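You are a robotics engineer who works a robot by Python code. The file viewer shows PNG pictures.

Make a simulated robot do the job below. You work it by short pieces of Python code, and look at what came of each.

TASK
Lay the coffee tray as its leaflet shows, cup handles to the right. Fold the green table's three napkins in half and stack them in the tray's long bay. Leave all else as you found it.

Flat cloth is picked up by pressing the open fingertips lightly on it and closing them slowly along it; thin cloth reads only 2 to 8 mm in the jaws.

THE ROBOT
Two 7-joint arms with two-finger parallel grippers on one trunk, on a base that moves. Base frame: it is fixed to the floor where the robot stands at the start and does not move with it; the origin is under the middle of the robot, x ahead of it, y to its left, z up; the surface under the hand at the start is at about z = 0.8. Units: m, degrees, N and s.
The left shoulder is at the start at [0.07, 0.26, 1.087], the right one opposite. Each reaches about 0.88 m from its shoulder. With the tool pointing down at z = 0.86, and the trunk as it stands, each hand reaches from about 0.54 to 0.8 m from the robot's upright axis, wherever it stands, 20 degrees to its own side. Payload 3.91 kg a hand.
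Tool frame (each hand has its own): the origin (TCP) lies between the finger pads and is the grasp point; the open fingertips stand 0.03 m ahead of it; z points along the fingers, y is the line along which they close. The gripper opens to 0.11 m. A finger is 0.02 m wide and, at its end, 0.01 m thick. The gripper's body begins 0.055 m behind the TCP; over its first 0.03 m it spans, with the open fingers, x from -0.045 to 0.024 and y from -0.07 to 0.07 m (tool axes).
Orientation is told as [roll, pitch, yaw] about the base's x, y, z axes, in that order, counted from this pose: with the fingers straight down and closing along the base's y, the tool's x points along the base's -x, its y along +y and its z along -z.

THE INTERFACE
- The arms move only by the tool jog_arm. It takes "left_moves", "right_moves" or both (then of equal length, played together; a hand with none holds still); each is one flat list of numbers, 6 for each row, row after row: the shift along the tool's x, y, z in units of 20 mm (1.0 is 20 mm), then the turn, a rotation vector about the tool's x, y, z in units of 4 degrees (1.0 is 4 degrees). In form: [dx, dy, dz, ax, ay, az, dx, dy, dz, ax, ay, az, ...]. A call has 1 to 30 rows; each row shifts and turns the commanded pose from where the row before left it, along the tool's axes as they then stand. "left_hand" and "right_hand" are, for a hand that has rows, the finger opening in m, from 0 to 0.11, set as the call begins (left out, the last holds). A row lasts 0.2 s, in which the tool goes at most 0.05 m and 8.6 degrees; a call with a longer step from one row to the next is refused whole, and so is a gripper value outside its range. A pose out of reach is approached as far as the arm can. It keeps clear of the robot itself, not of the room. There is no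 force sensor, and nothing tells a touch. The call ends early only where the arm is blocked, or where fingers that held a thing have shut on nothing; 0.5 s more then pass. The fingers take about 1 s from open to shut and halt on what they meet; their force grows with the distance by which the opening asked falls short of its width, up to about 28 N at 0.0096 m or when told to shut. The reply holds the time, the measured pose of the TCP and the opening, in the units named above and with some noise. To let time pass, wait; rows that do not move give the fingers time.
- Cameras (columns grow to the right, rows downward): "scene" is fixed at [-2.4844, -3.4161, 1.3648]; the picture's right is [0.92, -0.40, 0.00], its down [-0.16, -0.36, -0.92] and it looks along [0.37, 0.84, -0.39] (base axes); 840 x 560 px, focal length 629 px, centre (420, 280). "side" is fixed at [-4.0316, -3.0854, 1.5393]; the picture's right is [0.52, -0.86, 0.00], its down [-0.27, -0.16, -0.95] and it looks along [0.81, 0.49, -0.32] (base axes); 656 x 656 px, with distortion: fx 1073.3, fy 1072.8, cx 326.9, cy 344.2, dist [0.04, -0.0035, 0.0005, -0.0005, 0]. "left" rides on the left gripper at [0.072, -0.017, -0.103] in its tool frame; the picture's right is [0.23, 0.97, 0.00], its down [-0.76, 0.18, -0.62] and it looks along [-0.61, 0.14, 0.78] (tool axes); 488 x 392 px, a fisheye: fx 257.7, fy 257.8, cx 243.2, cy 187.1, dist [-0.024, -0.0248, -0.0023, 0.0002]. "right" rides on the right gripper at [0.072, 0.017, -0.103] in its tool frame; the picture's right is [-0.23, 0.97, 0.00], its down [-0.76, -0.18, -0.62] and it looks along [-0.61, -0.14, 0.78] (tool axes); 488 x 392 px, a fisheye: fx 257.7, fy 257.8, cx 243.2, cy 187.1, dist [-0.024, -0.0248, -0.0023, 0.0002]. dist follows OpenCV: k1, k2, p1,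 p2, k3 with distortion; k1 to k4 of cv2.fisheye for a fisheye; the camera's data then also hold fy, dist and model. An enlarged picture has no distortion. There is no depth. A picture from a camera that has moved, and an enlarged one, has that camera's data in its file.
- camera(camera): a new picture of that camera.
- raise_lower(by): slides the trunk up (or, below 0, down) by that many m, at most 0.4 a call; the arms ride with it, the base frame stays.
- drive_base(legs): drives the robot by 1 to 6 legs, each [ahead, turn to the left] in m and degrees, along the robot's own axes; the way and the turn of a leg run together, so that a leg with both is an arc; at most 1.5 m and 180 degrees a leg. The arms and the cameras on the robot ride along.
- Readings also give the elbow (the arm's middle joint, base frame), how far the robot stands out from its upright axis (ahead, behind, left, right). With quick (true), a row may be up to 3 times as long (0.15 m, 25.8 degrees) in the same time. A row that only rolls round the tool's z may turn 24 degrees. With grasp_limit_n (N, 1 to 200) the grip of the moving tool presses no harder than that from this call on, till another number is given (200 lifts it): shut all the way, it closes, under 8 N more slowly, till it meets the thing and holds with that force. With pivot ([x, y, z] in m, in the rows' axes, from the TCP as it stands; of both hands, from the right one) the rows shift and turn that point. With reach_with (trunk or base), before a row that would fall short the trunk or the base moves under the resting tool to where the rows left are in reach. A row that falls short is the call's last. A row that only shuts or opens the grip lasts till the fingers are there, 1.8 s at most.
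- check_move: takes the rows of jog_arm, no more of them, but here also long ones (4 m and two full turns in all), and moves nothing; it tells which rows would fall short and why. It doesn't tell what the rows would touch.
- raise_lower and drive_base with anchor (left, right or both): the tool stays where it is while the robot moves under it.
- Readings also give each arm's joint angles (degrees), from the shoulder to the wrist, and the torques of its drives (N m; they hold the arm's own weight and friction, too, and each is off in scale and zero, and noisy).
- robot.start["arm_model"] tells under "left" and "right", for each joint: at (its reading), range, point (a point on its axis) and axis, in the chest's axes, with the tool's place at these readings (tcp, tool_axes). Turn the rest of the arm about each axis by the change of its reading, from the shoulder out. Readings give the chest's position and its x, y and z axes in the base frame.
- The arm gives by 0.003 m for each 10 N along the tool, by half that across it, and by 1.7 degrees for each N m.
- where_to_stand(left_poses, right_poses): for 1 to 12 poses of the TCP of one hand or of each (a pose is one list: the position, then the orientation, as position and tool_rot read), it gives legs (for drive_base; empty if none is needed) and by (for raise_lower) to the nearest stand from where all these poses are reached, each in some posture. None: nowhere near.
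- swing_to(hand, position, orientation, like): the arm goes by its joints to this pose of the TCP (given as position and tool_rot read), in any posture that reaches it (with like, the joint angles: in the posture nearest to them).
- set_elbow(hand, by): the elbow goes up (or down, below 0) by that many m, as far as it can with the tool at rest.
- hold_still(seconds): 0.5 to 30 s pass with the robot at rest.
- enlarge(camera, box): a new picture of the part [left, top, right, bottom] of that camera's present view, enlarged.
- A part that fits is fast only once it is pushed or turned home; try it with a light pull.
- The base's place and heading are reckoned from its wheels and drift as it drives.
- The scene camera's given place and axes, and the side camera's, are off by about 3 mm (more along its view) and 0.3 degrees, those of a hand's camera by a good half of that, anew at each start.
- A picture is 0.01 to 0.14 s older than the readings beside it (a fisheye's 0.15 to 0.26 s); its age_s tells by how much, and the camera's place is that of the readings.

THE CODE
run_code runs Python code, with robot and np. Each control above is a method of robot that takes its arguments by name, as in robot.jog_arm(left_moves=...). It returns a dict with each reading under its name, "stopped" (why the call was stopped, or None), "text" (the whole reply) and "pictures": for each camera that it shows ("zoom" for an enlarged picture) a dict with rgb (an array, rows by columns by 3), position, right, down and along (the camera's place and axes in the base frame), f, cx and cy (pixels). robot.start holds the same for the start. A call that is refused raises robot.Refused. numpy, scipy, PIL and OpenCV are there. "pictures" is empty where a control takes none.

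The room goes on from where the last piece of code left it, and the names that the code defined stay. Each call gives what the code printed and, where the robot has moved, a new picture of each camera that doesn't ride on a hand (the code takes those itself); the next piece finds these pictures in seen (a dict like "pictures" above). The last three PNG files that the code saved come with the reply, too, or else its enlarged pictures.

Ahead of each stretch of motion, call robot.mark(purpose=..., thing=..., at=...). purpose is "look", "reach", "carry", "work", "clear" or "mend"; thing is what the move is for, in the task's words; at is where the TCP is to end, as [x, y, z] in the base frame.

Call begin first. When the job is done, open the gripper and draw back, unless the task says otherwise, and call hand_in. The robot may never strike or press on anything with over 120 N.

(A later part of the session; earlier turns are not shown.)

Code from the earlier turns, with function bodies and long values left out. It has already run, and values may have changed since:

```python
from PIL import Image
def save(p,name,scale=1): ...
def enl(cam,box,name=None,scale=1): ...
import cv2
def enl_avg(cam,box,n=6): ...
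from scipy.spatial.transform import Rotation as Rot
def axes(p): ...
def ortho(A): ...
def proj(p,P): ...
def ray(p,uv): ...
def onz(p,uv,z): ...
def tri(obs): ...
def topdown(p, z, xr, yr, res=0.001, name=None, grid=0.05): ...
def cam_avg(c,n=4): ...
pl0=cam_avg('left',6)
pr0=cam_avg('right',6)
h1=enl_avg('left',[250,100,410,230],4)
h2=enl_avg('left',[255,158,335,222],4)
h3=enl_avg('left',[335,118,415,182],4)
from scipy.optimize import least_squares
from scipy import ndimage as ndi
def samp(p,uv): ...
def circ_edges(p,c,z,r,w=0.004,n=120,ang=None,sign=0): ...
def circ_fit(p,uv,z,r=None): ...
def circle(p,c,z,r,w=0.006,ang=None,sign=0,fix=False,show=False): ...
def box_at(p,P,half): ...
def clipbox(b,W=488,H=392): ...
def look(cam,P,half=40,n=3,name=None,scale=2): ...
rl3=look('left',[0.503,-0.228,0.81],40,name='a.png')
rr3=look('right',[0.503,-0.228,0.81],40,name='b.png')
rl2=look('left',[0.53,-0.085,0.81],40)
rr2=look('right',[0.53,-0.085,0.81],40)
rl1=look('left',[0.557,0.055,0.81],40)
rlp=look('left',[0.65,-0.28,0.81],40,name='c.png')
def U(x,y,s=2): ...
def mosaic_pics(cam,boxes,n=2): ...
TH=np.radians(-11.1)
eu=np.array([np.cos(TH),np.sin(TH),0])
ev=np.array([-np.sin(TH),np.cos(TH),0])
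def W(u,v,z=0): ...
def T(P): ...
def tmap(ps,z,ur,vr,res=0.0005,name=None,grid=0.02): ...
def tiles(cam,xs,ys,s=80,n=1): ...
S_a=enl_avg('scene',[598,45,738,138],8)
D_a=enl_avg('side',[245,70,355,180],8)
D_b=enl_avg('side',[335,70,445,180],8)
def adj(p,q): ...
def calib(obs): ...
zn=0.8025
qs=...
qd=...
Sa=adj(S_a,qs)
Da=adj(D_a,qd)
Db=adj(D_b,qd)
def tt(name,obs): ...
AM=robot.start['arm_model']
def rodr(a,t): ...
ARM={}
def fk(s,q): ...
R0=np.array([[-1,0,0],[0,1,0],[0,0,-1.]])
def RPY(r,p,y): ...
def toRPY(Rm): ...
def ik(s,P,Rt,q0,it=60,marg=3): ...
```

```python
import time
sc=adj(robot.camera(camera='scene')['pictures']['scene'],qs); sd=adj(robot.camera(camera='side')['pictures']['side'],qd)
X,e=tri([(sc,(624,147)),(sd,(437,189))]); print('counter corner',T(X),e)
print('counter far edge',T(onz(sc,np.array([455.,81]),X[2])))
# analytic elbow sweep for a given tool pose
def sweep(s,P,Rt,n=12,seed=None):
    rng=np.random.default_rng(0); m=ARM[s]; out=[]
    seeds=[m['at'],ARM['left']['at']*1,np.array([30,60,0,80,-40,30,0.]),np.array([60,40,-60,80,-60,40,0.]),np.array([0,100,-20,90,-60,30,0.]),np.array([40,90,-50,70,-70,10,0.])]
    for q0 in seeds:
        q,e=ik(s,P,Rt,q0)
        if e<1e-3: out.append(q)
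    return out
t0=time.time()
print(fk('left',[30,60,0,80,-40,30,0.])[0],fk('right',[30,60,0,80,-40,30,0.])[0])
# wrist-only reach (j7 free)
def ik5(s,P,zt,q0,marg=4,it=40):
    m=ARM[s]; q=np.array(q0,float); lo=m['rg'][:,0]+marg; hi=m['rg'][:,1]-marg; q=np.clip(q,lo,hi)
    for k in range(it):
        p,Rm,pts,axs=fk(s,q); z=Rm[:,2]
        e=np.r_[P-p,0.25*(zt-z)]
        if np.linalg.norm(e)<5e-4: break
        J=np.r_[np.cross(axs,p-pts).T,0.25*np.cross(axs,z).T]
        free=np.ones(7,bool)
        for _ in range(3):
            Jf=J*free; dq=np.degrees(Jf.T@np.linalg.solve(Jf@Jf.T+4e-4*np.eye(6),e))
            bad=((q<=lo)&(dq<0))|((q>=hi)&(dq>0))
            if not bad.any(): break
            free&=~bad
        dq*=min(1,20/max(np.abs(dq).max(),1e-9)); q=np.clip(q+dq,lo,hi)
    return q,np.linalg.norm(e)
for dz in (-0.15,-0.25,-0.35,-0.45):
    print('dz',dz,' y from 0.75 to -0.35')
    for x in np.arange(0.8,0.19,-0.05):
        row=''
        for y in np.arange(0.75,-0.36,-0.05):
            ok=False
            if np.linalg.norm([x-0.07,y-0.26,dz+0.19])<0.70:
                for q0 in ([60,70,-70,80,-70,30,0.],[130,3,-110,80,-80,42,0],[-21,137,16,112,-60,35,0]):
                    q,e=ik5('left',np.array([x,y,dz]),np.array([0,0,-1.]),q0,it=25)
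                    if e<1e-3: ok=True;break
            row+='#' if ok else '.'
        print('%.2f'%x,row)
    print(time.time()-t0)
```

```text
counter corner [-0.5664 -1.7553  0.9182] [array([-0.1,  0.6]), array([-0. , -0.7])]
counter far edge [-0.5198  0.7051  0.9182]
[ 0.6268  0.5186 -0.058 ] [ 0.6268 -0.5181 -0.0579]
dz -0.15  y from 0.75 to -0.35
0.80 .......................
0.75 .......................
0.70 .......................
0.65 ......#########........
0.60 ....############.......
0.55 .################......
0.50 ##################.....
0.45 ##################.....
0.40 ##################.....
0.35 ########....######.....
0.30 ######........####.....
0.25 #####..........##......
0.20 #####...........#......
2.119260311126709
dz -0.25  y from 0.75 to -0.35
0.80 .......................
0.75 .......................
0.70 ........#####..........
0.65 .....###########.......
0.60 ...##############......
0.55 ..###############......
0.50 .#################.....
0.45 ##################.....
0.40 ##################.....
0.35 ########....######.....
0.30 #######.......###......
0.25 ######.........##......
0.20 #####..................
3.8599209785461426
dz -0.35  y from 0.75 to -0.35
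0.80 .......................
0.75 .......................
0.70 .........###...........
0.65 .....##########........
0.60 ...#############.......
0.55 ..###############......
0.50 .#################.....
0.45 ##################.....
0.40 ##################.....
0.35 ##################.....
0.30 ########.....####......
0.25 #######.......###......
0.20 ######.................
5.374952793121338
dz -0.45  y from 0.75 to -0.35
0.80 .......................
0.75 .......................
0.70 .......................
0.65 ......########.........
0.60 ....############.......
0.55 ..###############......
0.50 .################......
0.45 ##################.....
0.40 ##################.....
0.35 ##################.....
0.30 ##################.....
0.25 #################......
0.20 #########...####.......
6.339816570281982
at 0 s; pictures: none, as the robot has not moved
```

```python
hp=enl_avg('left',[290,105,370,175],4)
for z in (0.855,0.857,0.86):
    q,_=circle(hp,(0.5895,0.193),z,0.028,w=0.004,ang=(20,200))
    print(T(q[:2]), proj(Sa,[q[0],q[1],z])*2+0.5)
print('scene pot rim centre ~ (242,570), width 107/2 px')
save(hp,'a.png',2)
tmap([hp,h2,h3,h1],0.857,(0.44,0.72),(0.2,0.5),res=0.00025,name='b.png',grid=0.01)
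for nm,p,c,z,r in (('r1',rl1,W(0.535,0.161),0.8125,0.036),('r2',rl2,W(0.535,0.0175),0.8125,0.036),('r2R',rr2,W(0.535,0.0175),0.8125,0.036),('r3',rl3,W(0.535,-0.126),0.8125,0.036),('r3R',rr3,W(0.535,-0.126),0.8125,0.036),('rp',rlp,W(0.689,-0.15),0.8155,0.037)):
    print(nm,end=' '); q,_=circle(p,c[:2],z,r,w=0.002,sign=1); print('   ',T(q[:2]))
```

```text
circle z=0.8550 c=(0.5895, 0.1931) D=0.0526 med 0.00050 inl 0.57
[0.5413 0.3029] [233.7297 580.2897]
circle z=0.8570 c=(0.5936, 0.1868) D=0.0616 med 0.00045 inl 0.55
[0.5466 0.2976] [247.0697 577.5444]
circle z=0.8600 c=(0.5935, 0.1853) D=0.0635 med 0.00046 inl 0.56
[0.5468 0.2961] [249.384  572.4672]
scene pot rim centre ~ (242,570), width 107/2 px
r1 circle z=0.8125 c=(0.5554, 0.0552) D=0.0725 med 0.00011 inl 0.99
    [0.5344 0.1611]
r2 circle z=0.8125 c=(0.5285, -0.0856) D=0.0725 med 0.00016 inl 0.82
    [0.5351 0.0178]
r2R circle z=0.8125 c=(0.5283, -0.0868) D=0.0742 med 0.00047 inl 0.57
    [0.5351 0.0166]
r3 circle z=0.8125 c=(0.5010, -0.2265) D=0.0728 med 0.00021 inl 0.87
    [ 0.5353 -0.1258]
r3R circle z=0.8125 c=(0.5007, -0.2276) D=0.0733 med 0.00030 inl 0.91
    [ 0.5352 -0.1269]
rp circle z=0.8155 c=(0.6475, -0.2815) D=0.0746 med 0.00027 inl 0.84
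    [ 0.6896 -0.1516]
at 0 s; pictures: a.png, b.png
```

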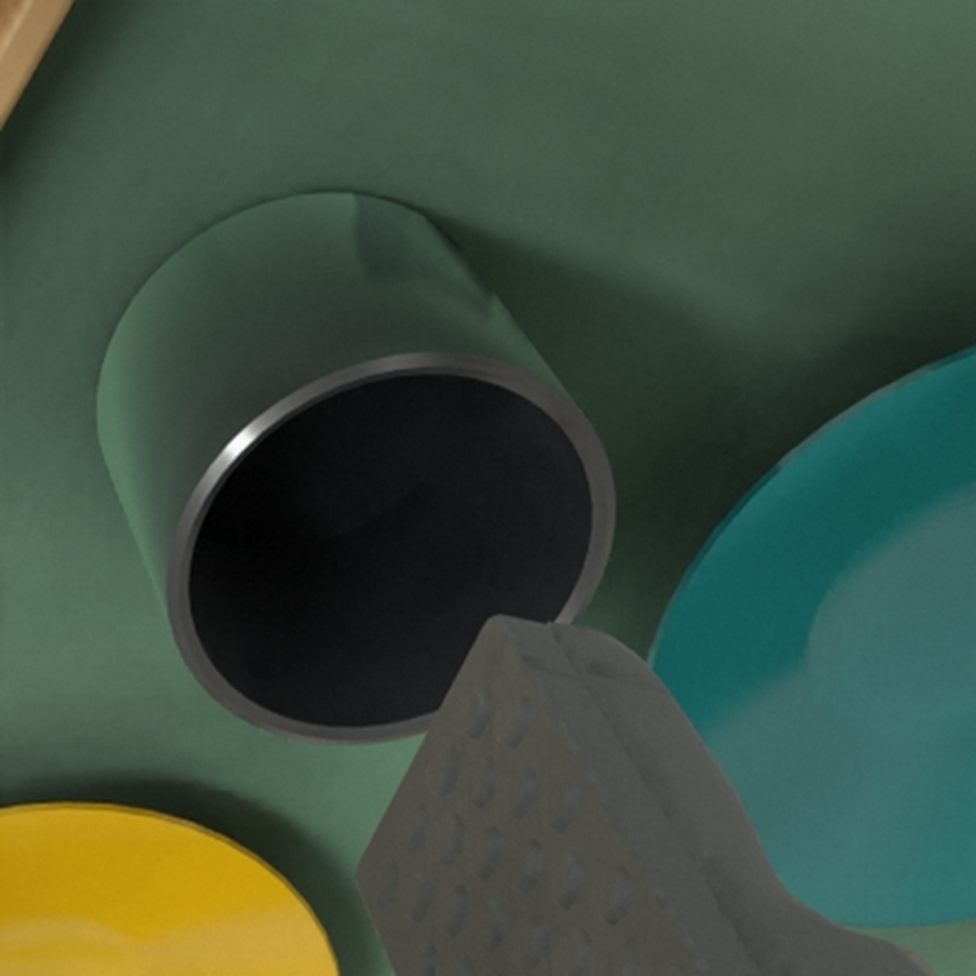

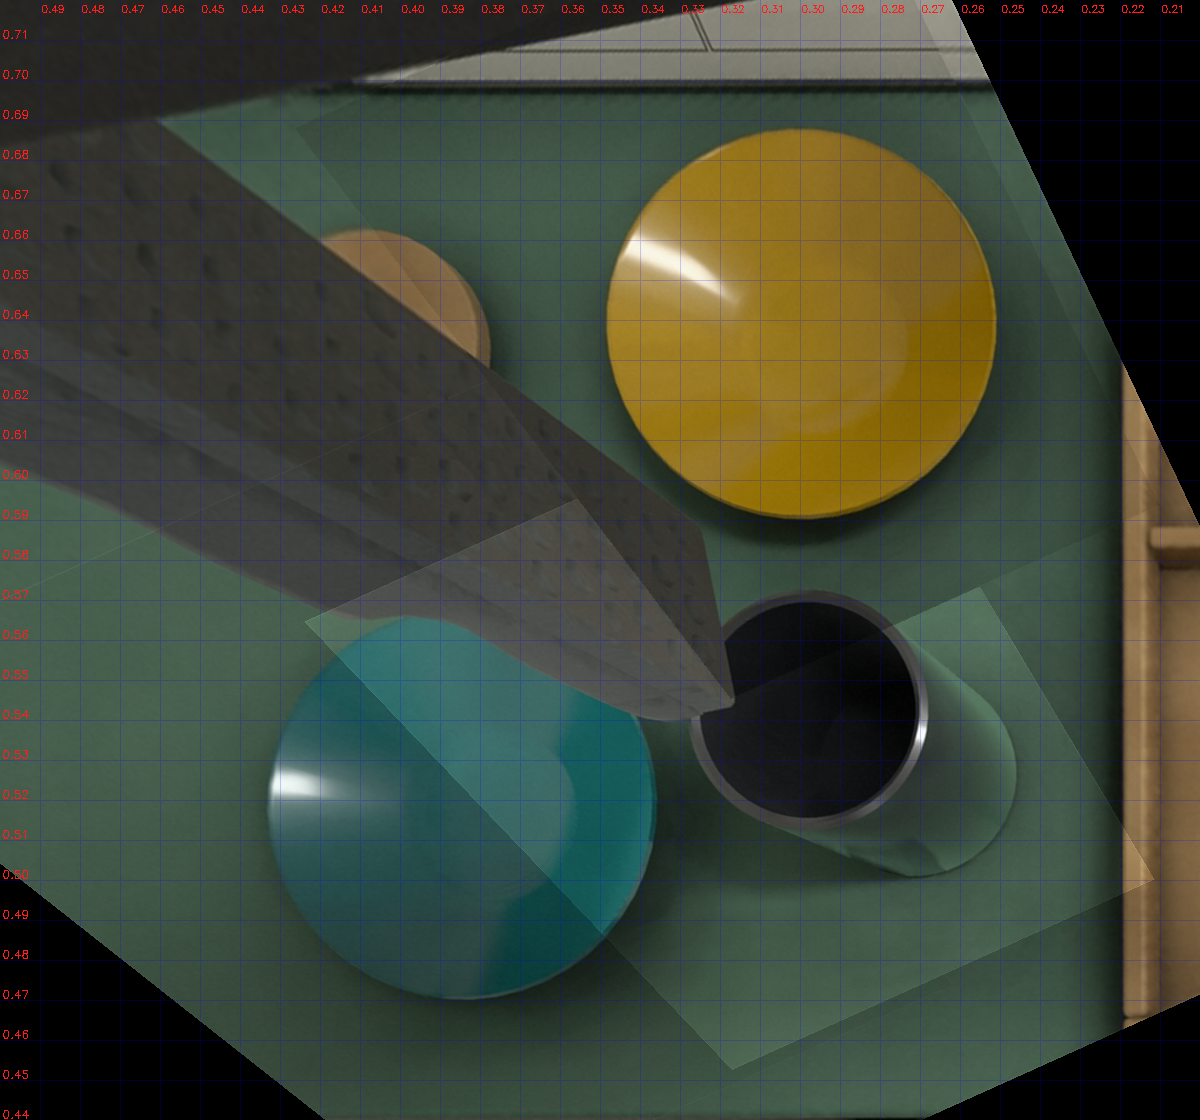

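```python
OFF=np.zeros(3)
def setframe(th,off):
    global TH,eu,ev,OFF
    TH=th; eu=np.array([np.cos(TH),np.sin(TH),0]); ev=np.array([-np.sin(TH),np.cos(TH),0]); OFF=np.array([off[0],off[1],off[2] if len(off)>2 else 0.])
def W(u,v,z=0): return OFF+eu*u+ev*v+np.array([0,0,z])
def T(P):
    P=np.asarray(P,float); n=len(P); P=P-OFF[:n]
    return np.array([P[0]*eu[0]+P[1]*eu[1],P[0]*ev[0]+P[1]*ev[1]]+([P[2]] if n>2 else []))
def tmap(ps,z,ur,vr,res=0.0005,name=None,grid=0.02,gain=1):
    us=np.arange(ur[1],ur[0],-res); vs=np.arange(vr[1],vr[0],-res)
    A,B=np.meshgrid(us,vs,indexing='ij')
    P=A[...,None]*eu+B[...,None]*ev+np.array([0,0,z])+OFF
    out=np.zeros(A.shape+(3,),np.float32); best=np.zeros(A.shape)
    for p in ps:
        uv=np.nan_to_num(proj(p,P)).clip(-1e4,1e4).astype(np.float32); H,Wd=p['rgb'].shape[:2]
        front=((P-p['position'])@np.asarray(p['along']))>0
        ins=np.minimum(np.minimum(uv[...,0],Wd-1-uv[...,0]),np.minimum(uv[...,1],H-1-uv[...,1]))
        sc=np.where((ins>0)&front,p['f']+ins*0.01,0)
        im=cv2.remap(np.asarray(p['rgb']).astype(np.float32),uv[...,0],uv[...,1],cv2.INTER_CUBIC)
        m=sc>best; out[m]=im[m]; best[m]=sc[m]
    im=np.clip(out*gain,0,255).astype(np.uint8).copy(); raw=im.copy()
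    if grid:
        ov=im.copy()
        gu=np.arange(np.ceil(ur[0]/grid)*grid,ur[1],grid); gv=np.arange(np.ceil(vr[0]/grid)*grid,vr[1],grid)
        for x in gu:
            r=int(round((ur[1]-x)/res)); cv2.line(ov,(0,r),(im.shape[1],r),(0,0,255),1)
        for y in gv:
            c=int(round((vr[1]-y)/res)); cv2.line(ov,(c,0),(c,im.shape[0]),(0,0,255),1)
        im=cv2.addWeighted(im,0.8,ov,0.2,0)
        for x in gu:
            r=int(round((ur[1]-x)/res)); cv2.putText(im,'%.2f'%x,(2,r-2),0,0.38,(255,30,30),1)
        for y in gv:
            c=int(round((vr[1]-y)/res)); cv2.putText(im,'%.2f'%y,(c+1,12),0,0.33,(255,30,30),1)
    if name: Image.fromarray(im).save(name)
    return raw
ST=dict(robot.start); YAW={'left':0.,'right':0.}
def upd(r):
    for k,v in r.items():
        if k not in('pictures',): ST[k]=v
    for s in YAW:
        y=ST[s+'_tool_rot'][2]; YAW[s]=y+360*np.round((YAW[s]-y)/360)
    return r
def cur(s):
    r=ST[s+'_tool_rot']; return np.r_[ST[s+'_position'],r[0],r[1],YAW[s]]
def curT(s):
    c=cur(s); return np.r_[T(c[:3]),c[3],c[4],c[5]-np.degrees(TH)]
def PT(u,v,z,yaw,roll=0,pitch=0): return np.r_[W(u,v,z),roll,pitch,yaw+np.degrees(TH)]
def plan(starts,wps,vs,blend=0.04,acc=0.6,wmax=40):
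    # starts: list of 6-vectors (one per hand); wps: list of concatenated vectors; vs: speed per leg (m/s)
    pts=[np.concatenate(starts)]+[np.asarray(w,float) for w in wps]; nh=len(starts)
    if np.isscalar(vs): vs=[vs]*len(wps)
    if np.isscalar(blend): blend=[blend]*len(wps)
    def dp(d): return max(np.linalg.norm(d[6*h:6*h+3]) for h in range(nh))
    def da(d): return max(np.linalg.norm(d[6*h+3:6*h+6]) for h in range(nh))
    def ln(d): return max(dp(d),da(d)*0.24/wmax,1e-9)
    Ls=[ln(pts[i+1]-pts[i]) for i in range(len(wps))]
    D=[pts[0]];V=[]
    def line(a,b,v):
        n=max(2,int(ln(b-a)/0.001))
        for k in range(1,n+1): D.append(a+(b-a)*k/n); V.append(v)
    a=pts[0]
    for i in range(len(wps)):
        b=pts[i+1]
        if i<len(wps)-1 and blend[i]>0:
            r1=min(blend[i],Ls[i]*(0.5 if i>0 else 0.8)); r2=min(blend[i],Ls[i+1]*(0.5 if i<len(wps)-2 else 0.8))
            p1=b+(pts[i]-b)*r1/Ls[i]; p2=b+(pts[i+2]-b)*r2/Ls[i+1]
            line(a,p1,vs[i]); n=max(4,int((r1+r2)/0.001))
            for k in range(1,n+1):
                t=k/n; D.append((1-t)**2*p1+2*t*(1-t)*b+t*t*p2); V.append(vs[i]*(1-t)+vs[i+1]*t)
            a=p2
        else: line(a,b,vs[i]); a=b
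    D=np.array(D); ds=np.array([ln(d) for d in np.diff(D,axis=0)]); V=np.minimum(np.array(V),0.24)
    v=np.r_[0.01,np.minimum(V[:-1],V[1:]),0.008]
    for i in range(len(ds)): v[i+1]=min(v[i+1],np.sqrt(v[i]**2+2*acc*ds[i]))
    for i in range(len(ds)-1,-1,-1): v[i]=min(v[i],np.sqrt(v[i+1]**2+2*acc*0.7*ds[i]))
    t=np.r_[0,np.cumsum(ds/((v[:-1]+v[1:])/2))]; n=max(1,int(np.ceil(t[-1]/0.2)))
    ts=np.linspace(0,t[-1],n+1)
    return np.stack([np.interp(ts,t,D[:,j]) for j in range(D.shape[1])],1)
def rows(S):
    out=[]
    for a,b in zip(S[:-1],S[1:]):
        Ra=RPY(*a[3:6]); Rb=RPY(*b[3:6])
        out+=list(Ra.T@(b[:3]-a[:3])/0.02)+list(np.degrees(Rot.from_matrix(Ra.T@Rb).as_rotvec())/4)
    return [float(round(x,5)) for x in out]
def show():
    for s in('left','right'):
        print(s,'T',np.round(curT(s),4),'gap',ST[s+'_finger_gap'],'q',ST[s+'_joint angles'])
    print('t',ST['time_s'],'base',ST['robot x, y, heading'],'chest z',ST['chest position'][2],'stopped',ST['stopped'])
def go(hands,wps,vs=0.22,blend=0.04,grip=None,check=False,hold=0,pre=0,quiet=False,**kw):
    if isinstance(hands,str): hands=[hands]
    S=plan([cur(s) for s in hands],wps,vs,blend)
    if pre: S=np.r_[np.repeat(S[:1],pre,0),S]
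    if hold: S=np.r_[S,np.repeat(S[-1:],hold,0)]
    if check:
        idx=np.unique(np.linspace(0,len(S)-1,min(len(S),31)).round().astype(int))
        r=robot.check_move(**{s+'_moves':rows(S[idx,6*h:6*h+6]) for h,s in enumerate(hands)}); print(len(S)-1,'rows:',r['text']); return r
    for k in range(0,len(S)-1,30):
        Sk=S[k:k+31]
        a={s+'_moves':rows(Sk[:,6*h:6*h+6]) for h,s in enumerate(hands)}
        if grip is not None:
            for h,s in enumerate(hands):
                g=grip if np.isscalar(grip) else grip[h]
                if g is not None: a[s+'_hand']=float(g)
        r=robot.jog_arm(**a,**kw)
        for h,s in enumerate(hands): YAW[s]=Sk[-1,6*h+5]
        upd(r)
        if r['stopped']: print('STOPPED',r['stopped']); break
    if not quiet: show()
    return r
def mark(p,thing,at): robot.mark(purpose=p,thing=thing,at=[float(round(x,4)) for x in at[:3]])
POT=(0.5408,0.2953)
go('left',[PT(*POT,0.93,5)],check=True)
go('left',[PT(*POT,0.93,5),PT(*POT,0.858,5)],check=True);
```

```text
7 rows: every row is in reach
9 rows: every row is in reach
at 0 s; pictures: scene, side
```

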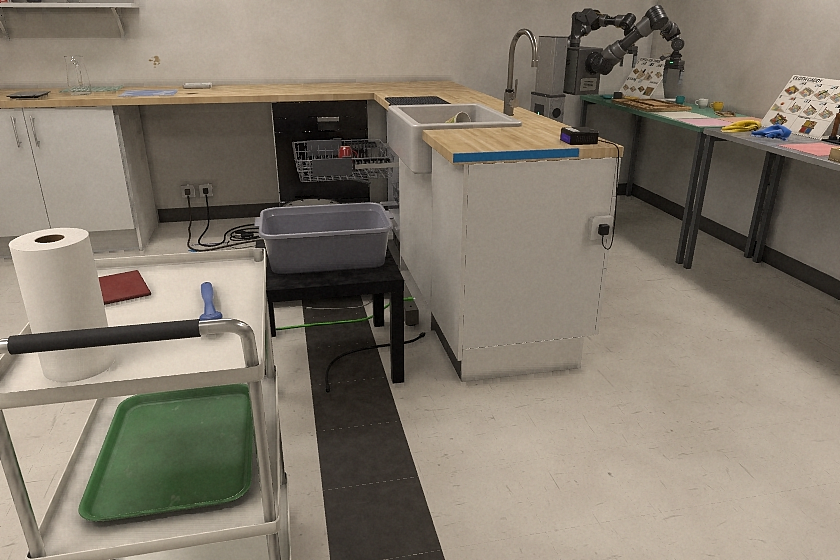

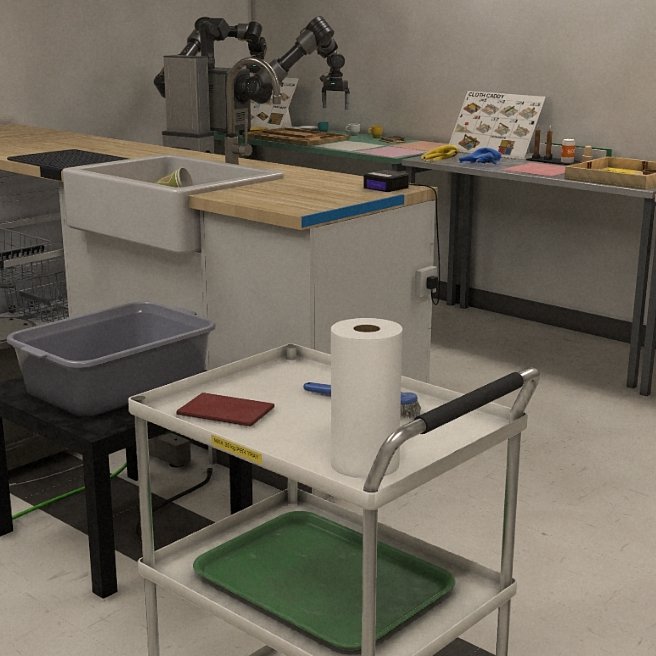

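```python
mark('reach','pot',W(*POT,0.858))
go('left',[PT(POT[0],POT[1]-0.02,0.97,5),PT(*POT,0.915,5)],grip=0.09)
p1=cam_avg('left',3); save(p1,'a.png',2)
k_pot=look('left',W(*POT,0.862),60)
k_y=look('left',W(0.664,0.321,0.819),50)
k_t=look('left',W(0.53,0.418,0.819),60)
save(k_pot,'b.png',1.5)
tmap([p1,k_y,k_t,k_pot],0.819,(0.44,0.76),(0.2,0.52),res=0.0004,name='c.png',grid=0.02);
```

```text
left T [ 0.5412  0.2954  0.9148 -0.2    -0.2     5.    ] gap 0.0899 q [116.7, 16.7, -122.5, 85.6, -67.4, 27.1, 151.0]
right T [ 0.5155 -0.3599  1.0113  0.1    -0.1    11.    ] gap 0.1101 q [-21.0, 137.5, 16.4, 112.0, -59.6, 35.2, 138.0]
t 1.9 base [-0.0007, -0.0015, 0.2] chest z 1.0869 stopped None
at 2 s; pictures: scene, side, a.png, b.png, c.png
```

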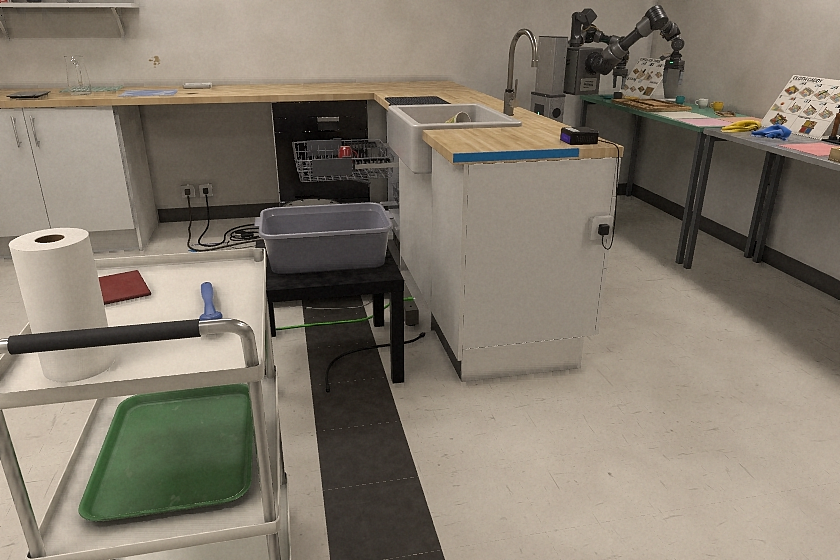

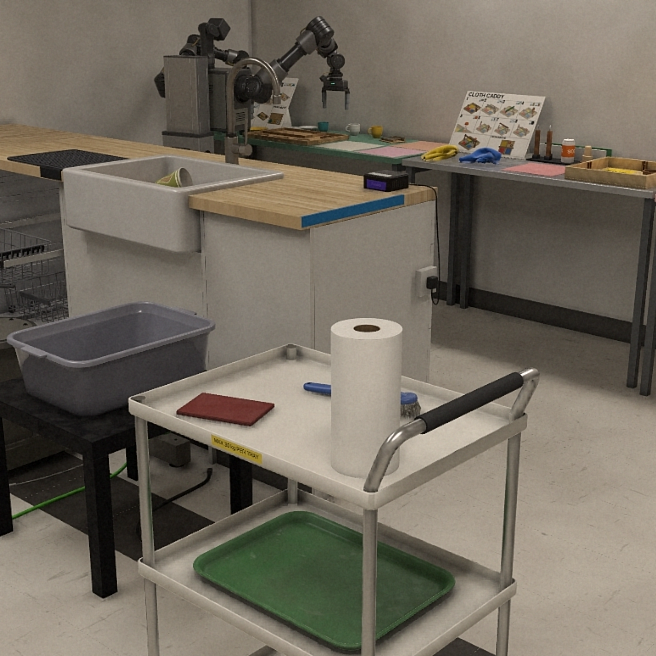

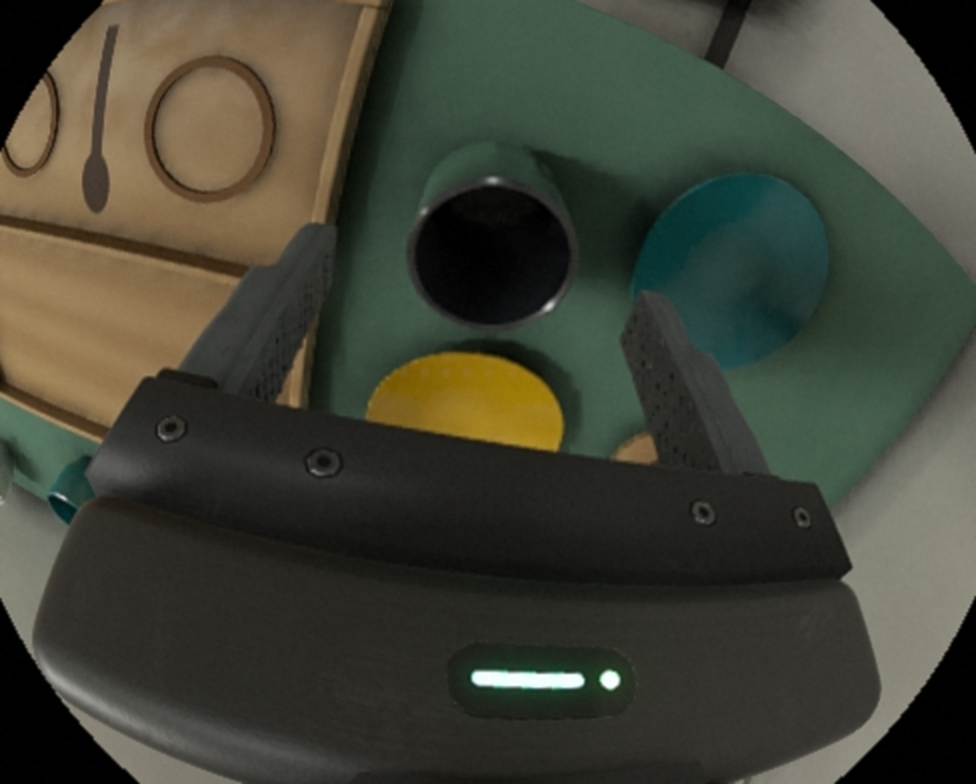

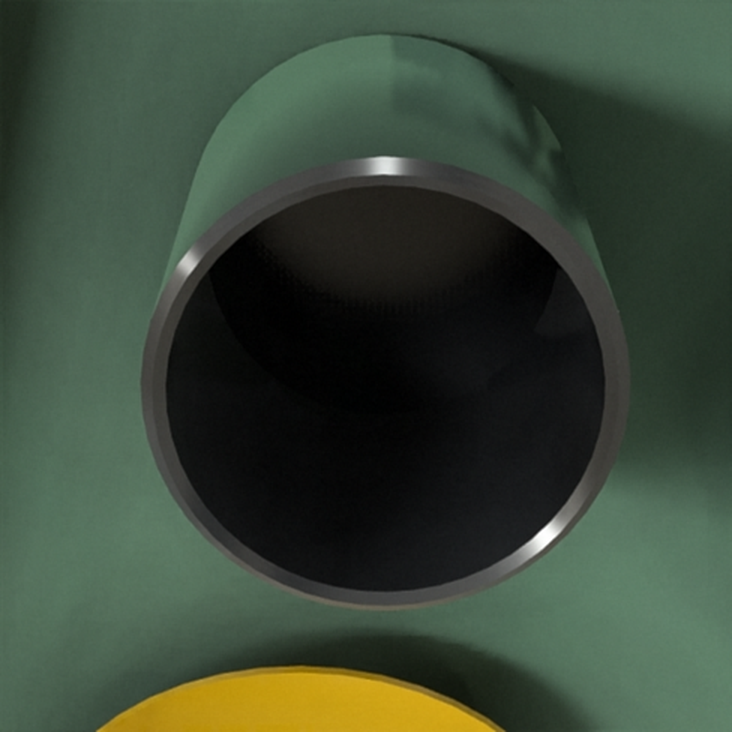

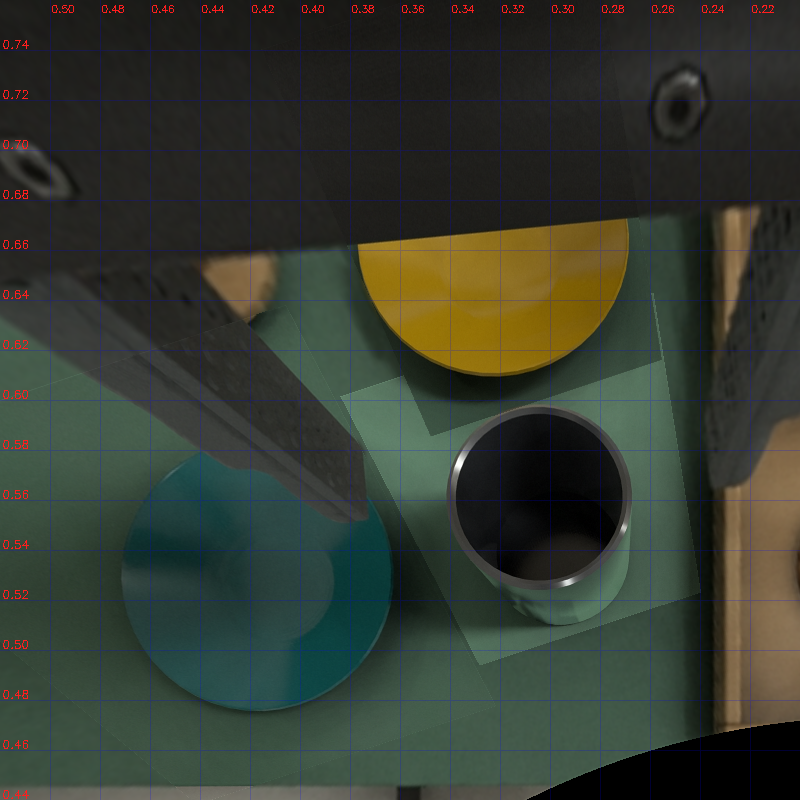

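```python
def enl_avg(cam,box,n=6):
    ps=[enl(cam,box) for i in range(n)]
    p=dict(ps[0]); p['rgb']=np.mean([q['rgb'].astype(float) for q in ps],axis=0)
    for k in ('position','right','down','along'): p[k]=np.mean([q[k] for q in ps],axis=0)
    return p
print([robot.camera(camera='left')['pictures']['left']['position'] for i in range(3)])
for z in (0.817,0.819,0.821):
    a,_=circle(h3,W(0.53,0.418)[:2],z,0.0545,w=0.004); b,_=circle(k_t,W(0.53,0.417)[:2],z,0.0545,w=0.004)
    print('  teal',T(a[:2]),T(b[:2]))
    a,_=circle(h2,W(0.664,0.321)[:2],z,0.0545,w=0.004); b,_=circle(k_y,W(0.664,0.322)[:2],z,0.0545,w=0.004,ang=(85,255))
    print('  yellow',T(a[:2]),T(b[:2]))
for z in (0.860,0.862,0.864):
    a,_=circle(hp,W(*POT)[:2],z,0.0265,w=0.0015,sign=1); b,_=circle(k_pot,W(*POT)[:2],z,0.0265,w=0.0015,sign=1)
    print('  pot',T(a[:2]),T(b[:2]))
k_r1=look('left',W(0.535,0.161,0.8125),50)
for z in (0.8125,0.814):
    a,_=circle(k_r1,W(0.5344,0.1611)[:2],z,0.036,w=0.002,sign=1); print('  ring1',T(a[:2]))
```

```text
[array([0.5134, 0.1768, 1.0179]), array([0.5134, 0.1768, 1.0179]), array([0.5134, 0.1768, 1.0179])]
circle z=0.8170 c=(0.6000, 0.3082) D=0.1099 med 0.00010 inl 0.80
circle z=0.8170 c=(0.6014, 0.3086) D=0.1098 med 0.00010 inl 0.77
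  teal [0.5295 0.4179] [0.5308 0.4186]
circle z=0.8170 c=(0.7146, 0.1884) D=0.1098 med 0.00009 inl 0.97
circle z=0.8170 c=(0.7155, 0.1891) D=0.1094 med 0.00005 inl 0.89
  yellow [0.6649 0.3225] [0.6657 0.3233]
circle z=0.8190 c=(0.5992, 0.3066) D=0.1092 med 0.00010 inl 0.80
circle z=0.8190 c=(0.6005, 0.3073) D=0.1087 med 0.00010 inl 0.76
  teal [0.5289 0.4162] [0.5301 0.4171]
circle z=0.8190 c=(0.7131, 0.1875) D=0.1092 med 0.00010 inl 0.97
circle z=0.8190 c=(0.7135, 0.1890) D=0.1083 med 0.00005 inl 0.90
  yellow [0.6636 0.3213] [0.6637 0.3228]
circle z=0.8210 c=(0.5983, 0.3051) D=0.1086 med 0.00010 inl 0.80
circle z=0.8210 c=(0.5996, 0.3059) D=0.1076 med 0.00010 inl 0.76
  teal [0.5284 0.4146] [0.5295 0.4157]
circle z=0.8210 c=(0.7116, 0.1867) D=0.1086 med 0.00009 inl 0.97
circle z=0.8210 c=(0.7115, 0.1889) D=0.1072 med 0.00005 inl 0.92
  yellow [0.6623 0.3202] [0.6618 0.3223]
circle z=0.8600 c=(0.5884, 0.1864) D=0.0537 med 0.00022 inl 0.87
circle z=0.8600 c=(0.5891, 0.1867) D=0.0533 med 0.00043 inl 0.57
  pot [0.5415 0.2962] [0.5422 0.2966]
circle z=0.8620 c=(0.5875, 0.1855) D=0.0533 med 0.00016 inl 0.85
circle z=0.8620 c=(0.5887, 0.1877) D=0.0523 med 0.00003 inl 0.85
  pot [0.5408 0.2951] [0.5415 0.2975]
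circle z=0.8640 c=(0.5866, 0.1845) D=0.0530 med 0.00021 inl 0.89
circle z=0.8640 c=(0.5880, 0.1861) D=0.0539 med 0.00035 inl 0.68
  pot [0.5401 0.294 ] [0.5412 0.2959]
circle z=0.8125 c=(0.5574, 0.0572) D=0.0721 med 0.00024 inl 0.78
  ring1 [0.536  0.1635]
circle z=0.8140 c=(0.5570, 0.0580) D=0.0715 med 0.00020 inl 0.98
  ring1 [0.5354 0.1641]
at 2 s; pictures: 220_zoom.png, 221_zoom.png, 222_zoom.png
```

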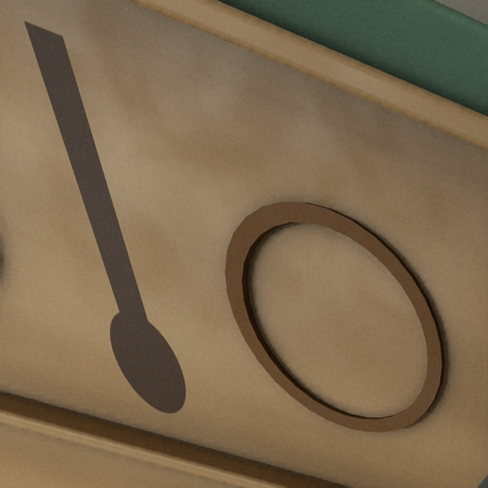

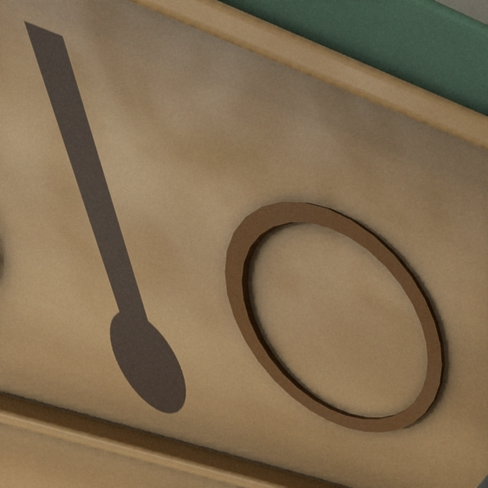

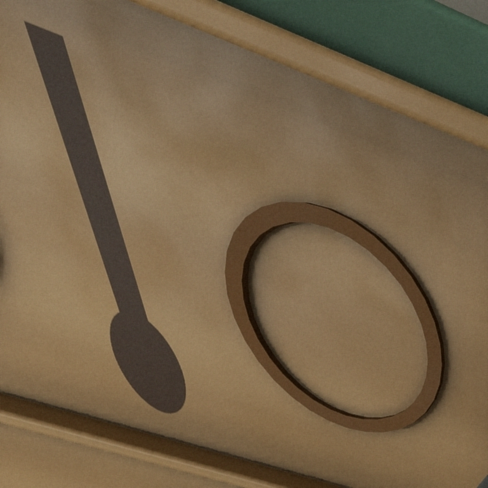

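```python
def tiny(): Image.new('RGB',(8,8)).save('t.png')
def grip(s,g,n=1,**kw):
    hands=[s] if isinstance(s,str) else s
    a={}
    for h in hands: a[h+'_moves']=[0.]*6*n; a[h+'_hand']=float(g)
    r=upd(robot.jog_arm(**a,**kw)); print('gap',[r[h+'_finger_gap'] for h in hands],'t',r['time_s'],r['stopped']); return r
POT=(0.5412,0.296)
go('left',[PT(*POT,0.858,5)],vs=0.1,quiet=True)
grip('left',0.0,grasp_limit_n=18)
print(curT('left'))
k=look('left',W(*POT,0.862),70,n=1)
c0=cur('left')
mark('carry','pot',W(0.6896,-0.1516,0.866))
go('left',[PT(*POT,0.915,5)],vs=0.15)
k2=look('left',cur('left')[:3],70,n=1)
Image.fromarray(np.hstack([k['rgb'],k2['rgb']]).astype(np.uint8)).save('a.png')
r=robot.where_to_stand(left_poses=[list(map(float,PT(0.6896,-0.1516,0.866,-40))),list(map(float,PT(0.665,0.44,0.84,-10))),list(map(float,PT(0.535,0.161,0.845,-45)))]); print(r['text'])
```

```text
gap [0.0598] t 4.7 None
[0.541  0.2963 0.8579 0.1    0.3    5.1   ]
left T [ 0.5414  0.296   0.9152 -0.1    -0.2     5.1   ] gap 0.0598 q [115.8, 17.2, -120.6, 85.2, -69.5, 26.2, 150.1]
right T [ 0.5158 -0.3597  1.0111  0.1     0.     11.1   ] gap 0.1101 q [-21.0, 137.5, 16.4, 112.0, -59.6, 35.2, 138.0]
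t 6.0 base [-0.0007, -0.0015, 0.2] chest z 1.0869 stopped None
legs: [[0.0, -45.0], [0.1061, 0.0], [0.0, 15.0]]
by: 0.0
at 6 s; pictures: scene, side, a.png
```

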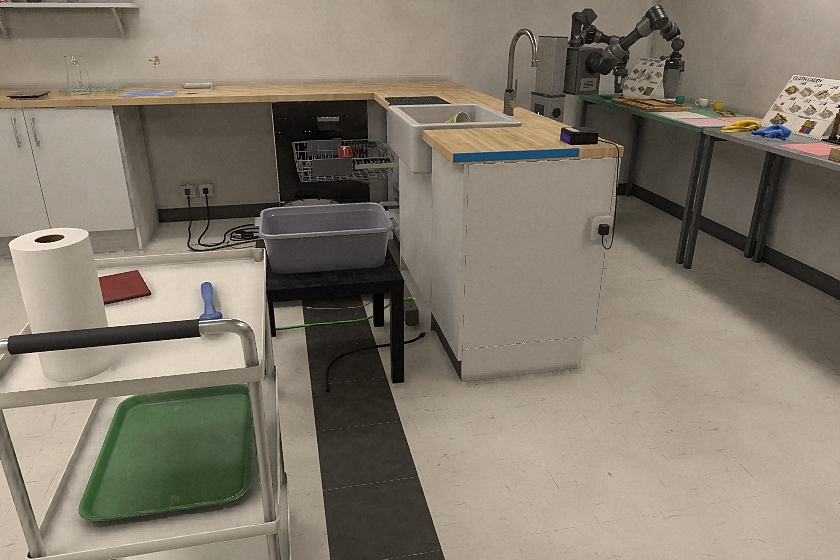

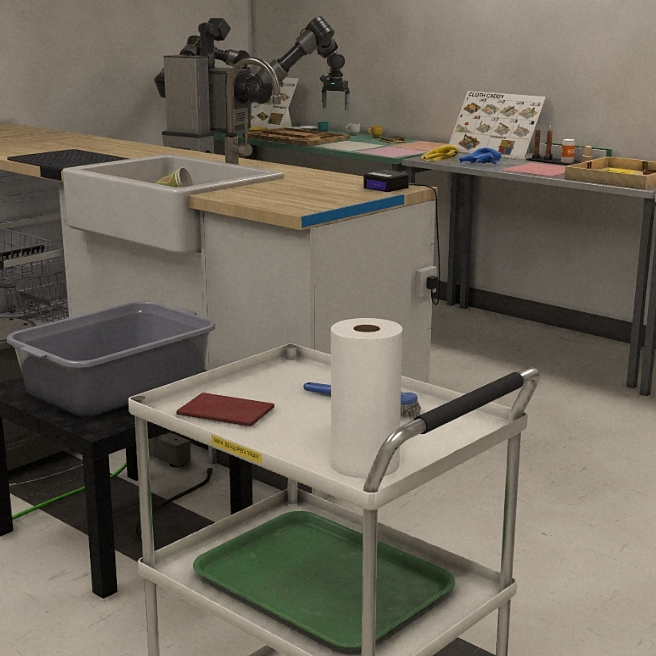

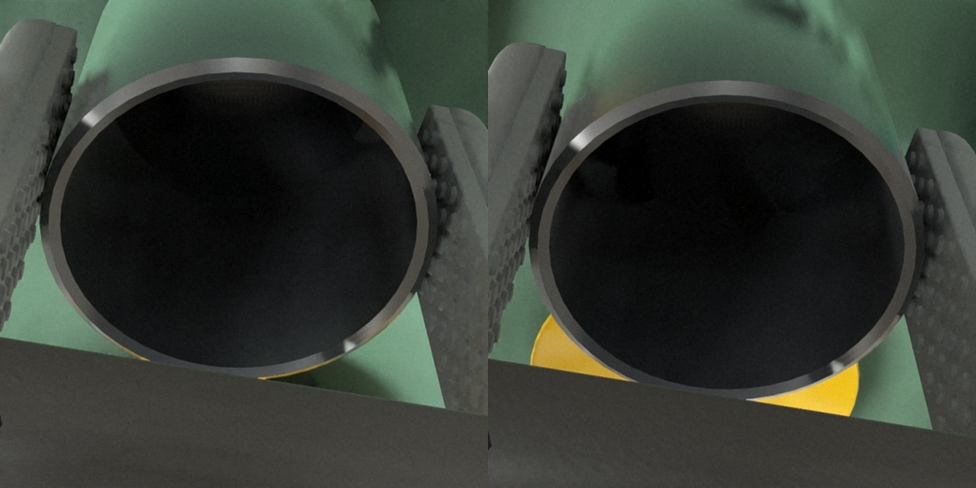

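```python
r=robot.drive_base(legs=[[0.0,-44.0]]); YAW['left']-=44; YAW['right']-=44; upd(r); show()
PR=(0.6896,-0.1516)
go('left',[PT(PR[0]-0.005,PR[1]+0.003,0.905,-45)],check=True)
p1=cam_avg('left',2); save(p1,'a.png',1.5)
tmap([p1],0.81,(0.44,0.80),(-0.3,0.26),res=0.0007,name='b.png',grid=0.02);
```

```text
left T [  0.5963  -0.1549   0.9151   0.2     -0.3    -38.5   ] gap 0.0598 q [115.8, 17.0, -120.5, 85.4, -69.6, 25.9, 150.0]
right T [  0.13    -0.6153   1.0114   0.1      0.     -32.1   ] gap 0.1101 q [-21.0, 137.6, 16.4, 112.0, -59.7, 35.3, 138.0]
t 8.8 base [0.002, -0.0002, -43.4] chest z 1.0869 stopped None
5 rows: every row is in reach
at 9 s; pictures: scene, side, a.png, b.png
```

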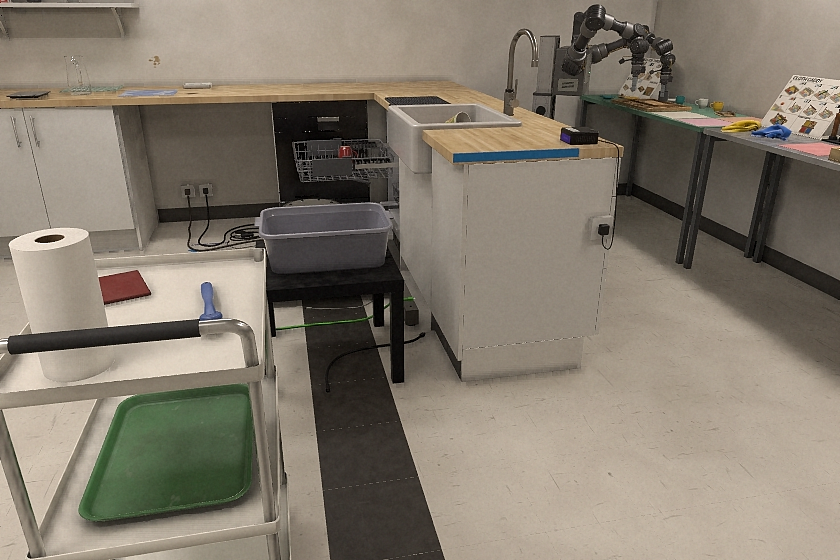

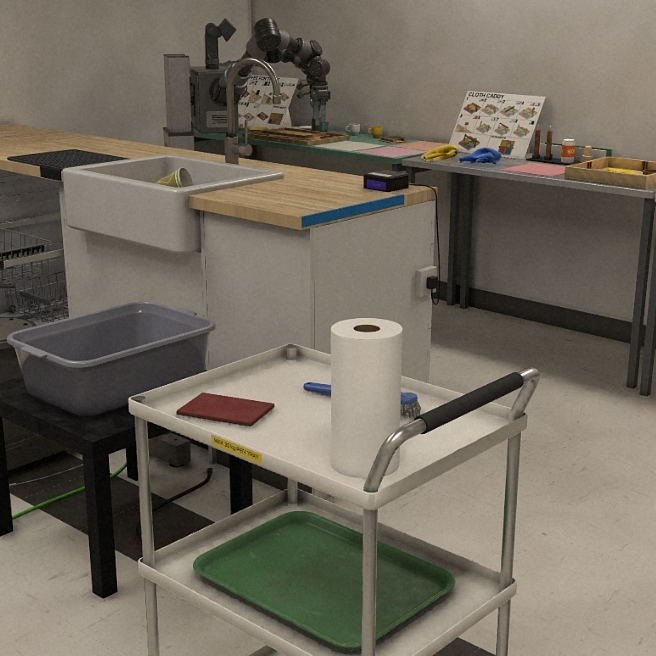

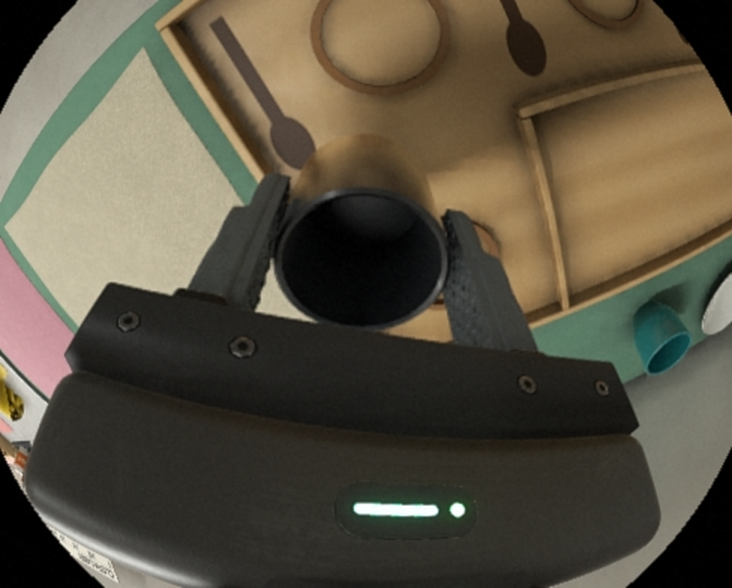

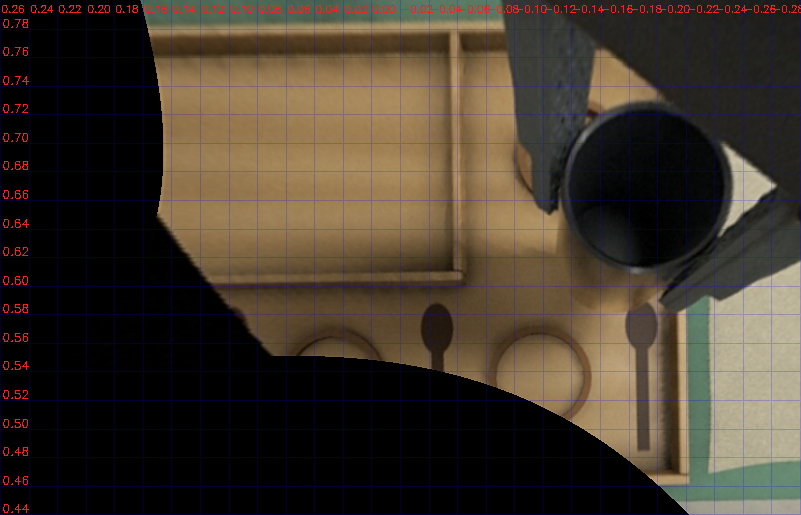

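```python
ZF=0.808
# reference geometry from the start pictures (left camera), floor at ZF
def mark_pts(v,u0,uc,a,b,w):
    P=[];N=[]
    for u in np.linspace(u0+0.003,uc-a-0.002,14):
        for s in(1,-1): P.append((u,v+s*w/2)); N.append((0,s))
    for dv in(-0.002,0,0.002): P.append((u0,v+dv)); N.append((-1,0))
    for t in np.radians(np.linspace(-140,140,24)):
        P.append((uc+a*np.cos(t),v+b*np.sin(t))); n=np.array([np.cos(t)/a,np.sin(t)/b]); N.append(n/np.linalg.norm(n))
    return np.array(P),np.array(N),np.zeros(len(P))
def ring_pts(c,ri,ro,h):
    t=np.linspace(0,2*np.pi,40,endpoint=False); e=np.c_[np.cos(t),np.sin(t)]
    return np.r_[c+e*ro,c+e*ri],np.r_[e,-e],np.full(80,h)
G=dict(u=0.5355,v2=0.0172,dv=0.1445,mv=-0.0722,u0=0.483,uc=0.5713,a=0.018,b=0.0113,w=0.0086,ri=0.0315,ro=0.0365,pu=0.690,pv=-0.152,pri=0.033,pro=0.038)
def tray_model(G):
    L=[]
    for i in(1,0,-1):
        v=G['v2']+i*G['dv']; L.append(mark_pts(v+G['mv'],G['u0'],G['uc'],G['a'],G['b'],G['w'])); L.append(ring_pts(np.array([G['u'],v]),G['ri'],G['ro'],0.003))
    L.append(ring_pts(np.array([G['pu'],G['pv']]),G['pri'],G['pro'],0.006))
    return [np.concatenate(x) for x in zip(*L)]+[np.concatenate([np.full(len(l[0]),i) for i,l in enumerate(L)])]
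def find_edges(p,P,N,Hh,w,zf,thr=12):
    c=T(p['position']); face=((c[:2]-P)*N).sum(1)>0; z=np.where(face,zf,zf+Hh)
    s=np.linspace(-w,w,61); Q=P[:,None]+N[:,None]*s[None,:,None]
    X=OFF+Q[...,:1]*eu+Q[...,1:]*ev; X[...,2]=z[:,None]
    uv=np.nan_to_num(proj(p,X)); val=samp(p,uv); g=ndi.gaussian_filter1d(val.mean(-1),1.5*max(1,0.003/w),axis=1,order=1)
    ok=~np.isnan(g).any(1)&(((X[:,30]-p['position'])@p['along'])>0.02); g=np.nan_to_num(g); i=g.argmax(1); n=np.arange(len(P))
    k=int(np.ceil(0.0015/(2*w/60))); hi=val[n,np.clip(i+k,0,60)]; lo=val[n,np.clip(i-k,0,60)]
    with np.errstate(invalid='ignore'):
        ok&=(i>2)&(i<58)&(hi.mean(1)-lo.mean(1)>thr)&(hi[:,0]>1.3*hi[:,2])&(lo[:,0]>1.08*lo[:,2])
    return ok,uv[n,i],z-zf
def localize(ps,ws=(0.004,0.002),use=None,apply=True,fitz=False,fitth=True,zf=None,verbose=True):
    th0,off0=TH,OFF.copy(); zf=ZF if zf is None else zf
    P,N,Hh,ID=tray_model(G)
    if use is not None: m=np.isin(ID,use); P,N,Hh,ID=P[m],N[m],Hh[m],ID[m]
    for w in ws:
        obs=[]
        for p in ps:
            ok,uv,dz=find_edges(p,P,N,Hh,w,zf)
            if ok.sum(): obs.append((p,ok,uv[ok],dz[ok]))
        C=np.concatenate([P[o[1]] for o in obs]).mean(0)
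        def f(q):
            out=[]; c,s=np.cos(q[2]),np.sin(q[2]); Rm=np.array([[c,-s],[s,c]])
            for p,ok,uv,dz in obs:
                X=onz(p,uv,zf+dz+q[3])-OFF; Y=np.c_[X@eu,X@ev]
                out.append(((Y-((P[ok]-C)@Rm.T+C+q[:2]))*(N[ok]@Rm.T)).sum(1))
            return np.r_[np.concatenate(out),q[3]*(0.05 if fitz else 100),q[2]*(0.002 if fitth else 100)]
        s=least_squares(f,np.zeros(4),loss='cauchy',f_scale=max(0.0003,w/8),x_scale=1e-3); q=s.x
        Cw=W(*(C+q[:2])); setframe(TH+q[2],[0,0]); setframe(TH,(Cw-W(*C))[:2]); zf+=q[3]
    Cw=W(*C); th1,off1=TH,OFF.copy(); setframe(th0,off0); d=T(Cw)[:2]-C
    if verbose: print('loc: shift',np.round(d,4),'at',np.round(C,3),'dth %.2f'%np.degrees(th1-th0),'zf %.4f'%zf,'n',len(s.fun),'med %.5f'%np.median(np.abs(s.fun)),'ids',np.bincount(np.concatenate([ID[o[1]] for o in obs]),minlength=7))
    if apply: setframe(th1,off1)
    return d
ref=[rl1,rl2,rl3,rlp]
keys=list(G)
for it in range(3):
    P,N,Hh,ID=tray_model(G); obs=[]
    for p in ref:
        ok,uv,dz=find_edges(p,P,N,Hh,0.0025,ZF); X=onz(p,uv[ok],ZF+dz[ok]); obs.append((ok,np.c_[X@eu,X@ev]))
    def f(x):
        P,N,_,_=tray_model(dict(zip(keys,x[:-1]))); c,s=np.cos(x[-1]),np.sin(x[-1]); Rm=np.array([[c,-s],[s,c]]); C=np.array([0.535,0.017])
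        return np.concatenate([(((Y-C)@Rm+C-P[ok])*N[ok]).sum(1) for ok,Y in obs])
    s=least_squares(f,[G[k] for k in keys]+[0],loss='cauchy',f_scale=0.0003,x_scale=1e-3); G=dict(zip(keys,s.x[:-1]))
    Cw=W(0.535,0.017); setframe(TH+s.x[-1],[0,0]); setframe(TH,(Cw-W(0.535,0.017))[:2])
print({k:round(float(v),4) for k,v in G.items()},np.degrees(TH),OFF,np.median(np.abs(s.fun)),len(s.fun))
FR0=(TH,OFF.copy())
localize([k_r1],apply=False,fitz=True)
setframe(TH,(OFF+ev*0.009+eu*0.001)[:2])
v3=[look('left',W(0.535,-0.118,ZF),50),look('left',W(0.53,-0.19,ZF),45),look('left',W(0.55,-0.045,ZF),45),look('left',W(0.68,-0.13,ZF),45)]
localize(v3,ws=(0.005,0.003,0.002),fitz=True); localize(v3)
tmap(v3+[p1],ZF,(0.46,0.76),(-0.25,0.05),res=0.0004,name='a.png');
```

```text
{'u': 0.5356, 'v2': 0.0152, 'dv': 0.1444, 'mv': -0.0723, 'u0': 0.4829, 'uc': 0.5715, 'a': 0.0181, 'b': 0.0114, 'w': 0.009, 'ri': 0.0308, 'ro': 0.036, 'pu': 0.6898, 'pv': -0.1542, 'pri': 0.0324, 'pro': 0.038} -10.941195767093168 [-0.0002 -0.0015  0.    ] 0.00011607056090388227 583
loc: shift [0.0016 0.0021] at [0.538 0.13 ] dth 0.02 zf 0.8074 n 136 med 0.00006 ids [55 79  0  0  0  0  0]
loc: shift [-0.0006  0.0031] at [ 0.552 -0.131] dth 0.77 zf 0.8082 n 173 med 0.00008 ids [ 0  0 37 10 45 66 13]
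loc: shift [ 0.0001 -0.    ] at [ 0.553 -0.131] dth 0.02 zf 0.8080 n 176 med 0.00011 ids [ 0  0 37 10 45 68 14]
at 9 s; pictures: a.png
```

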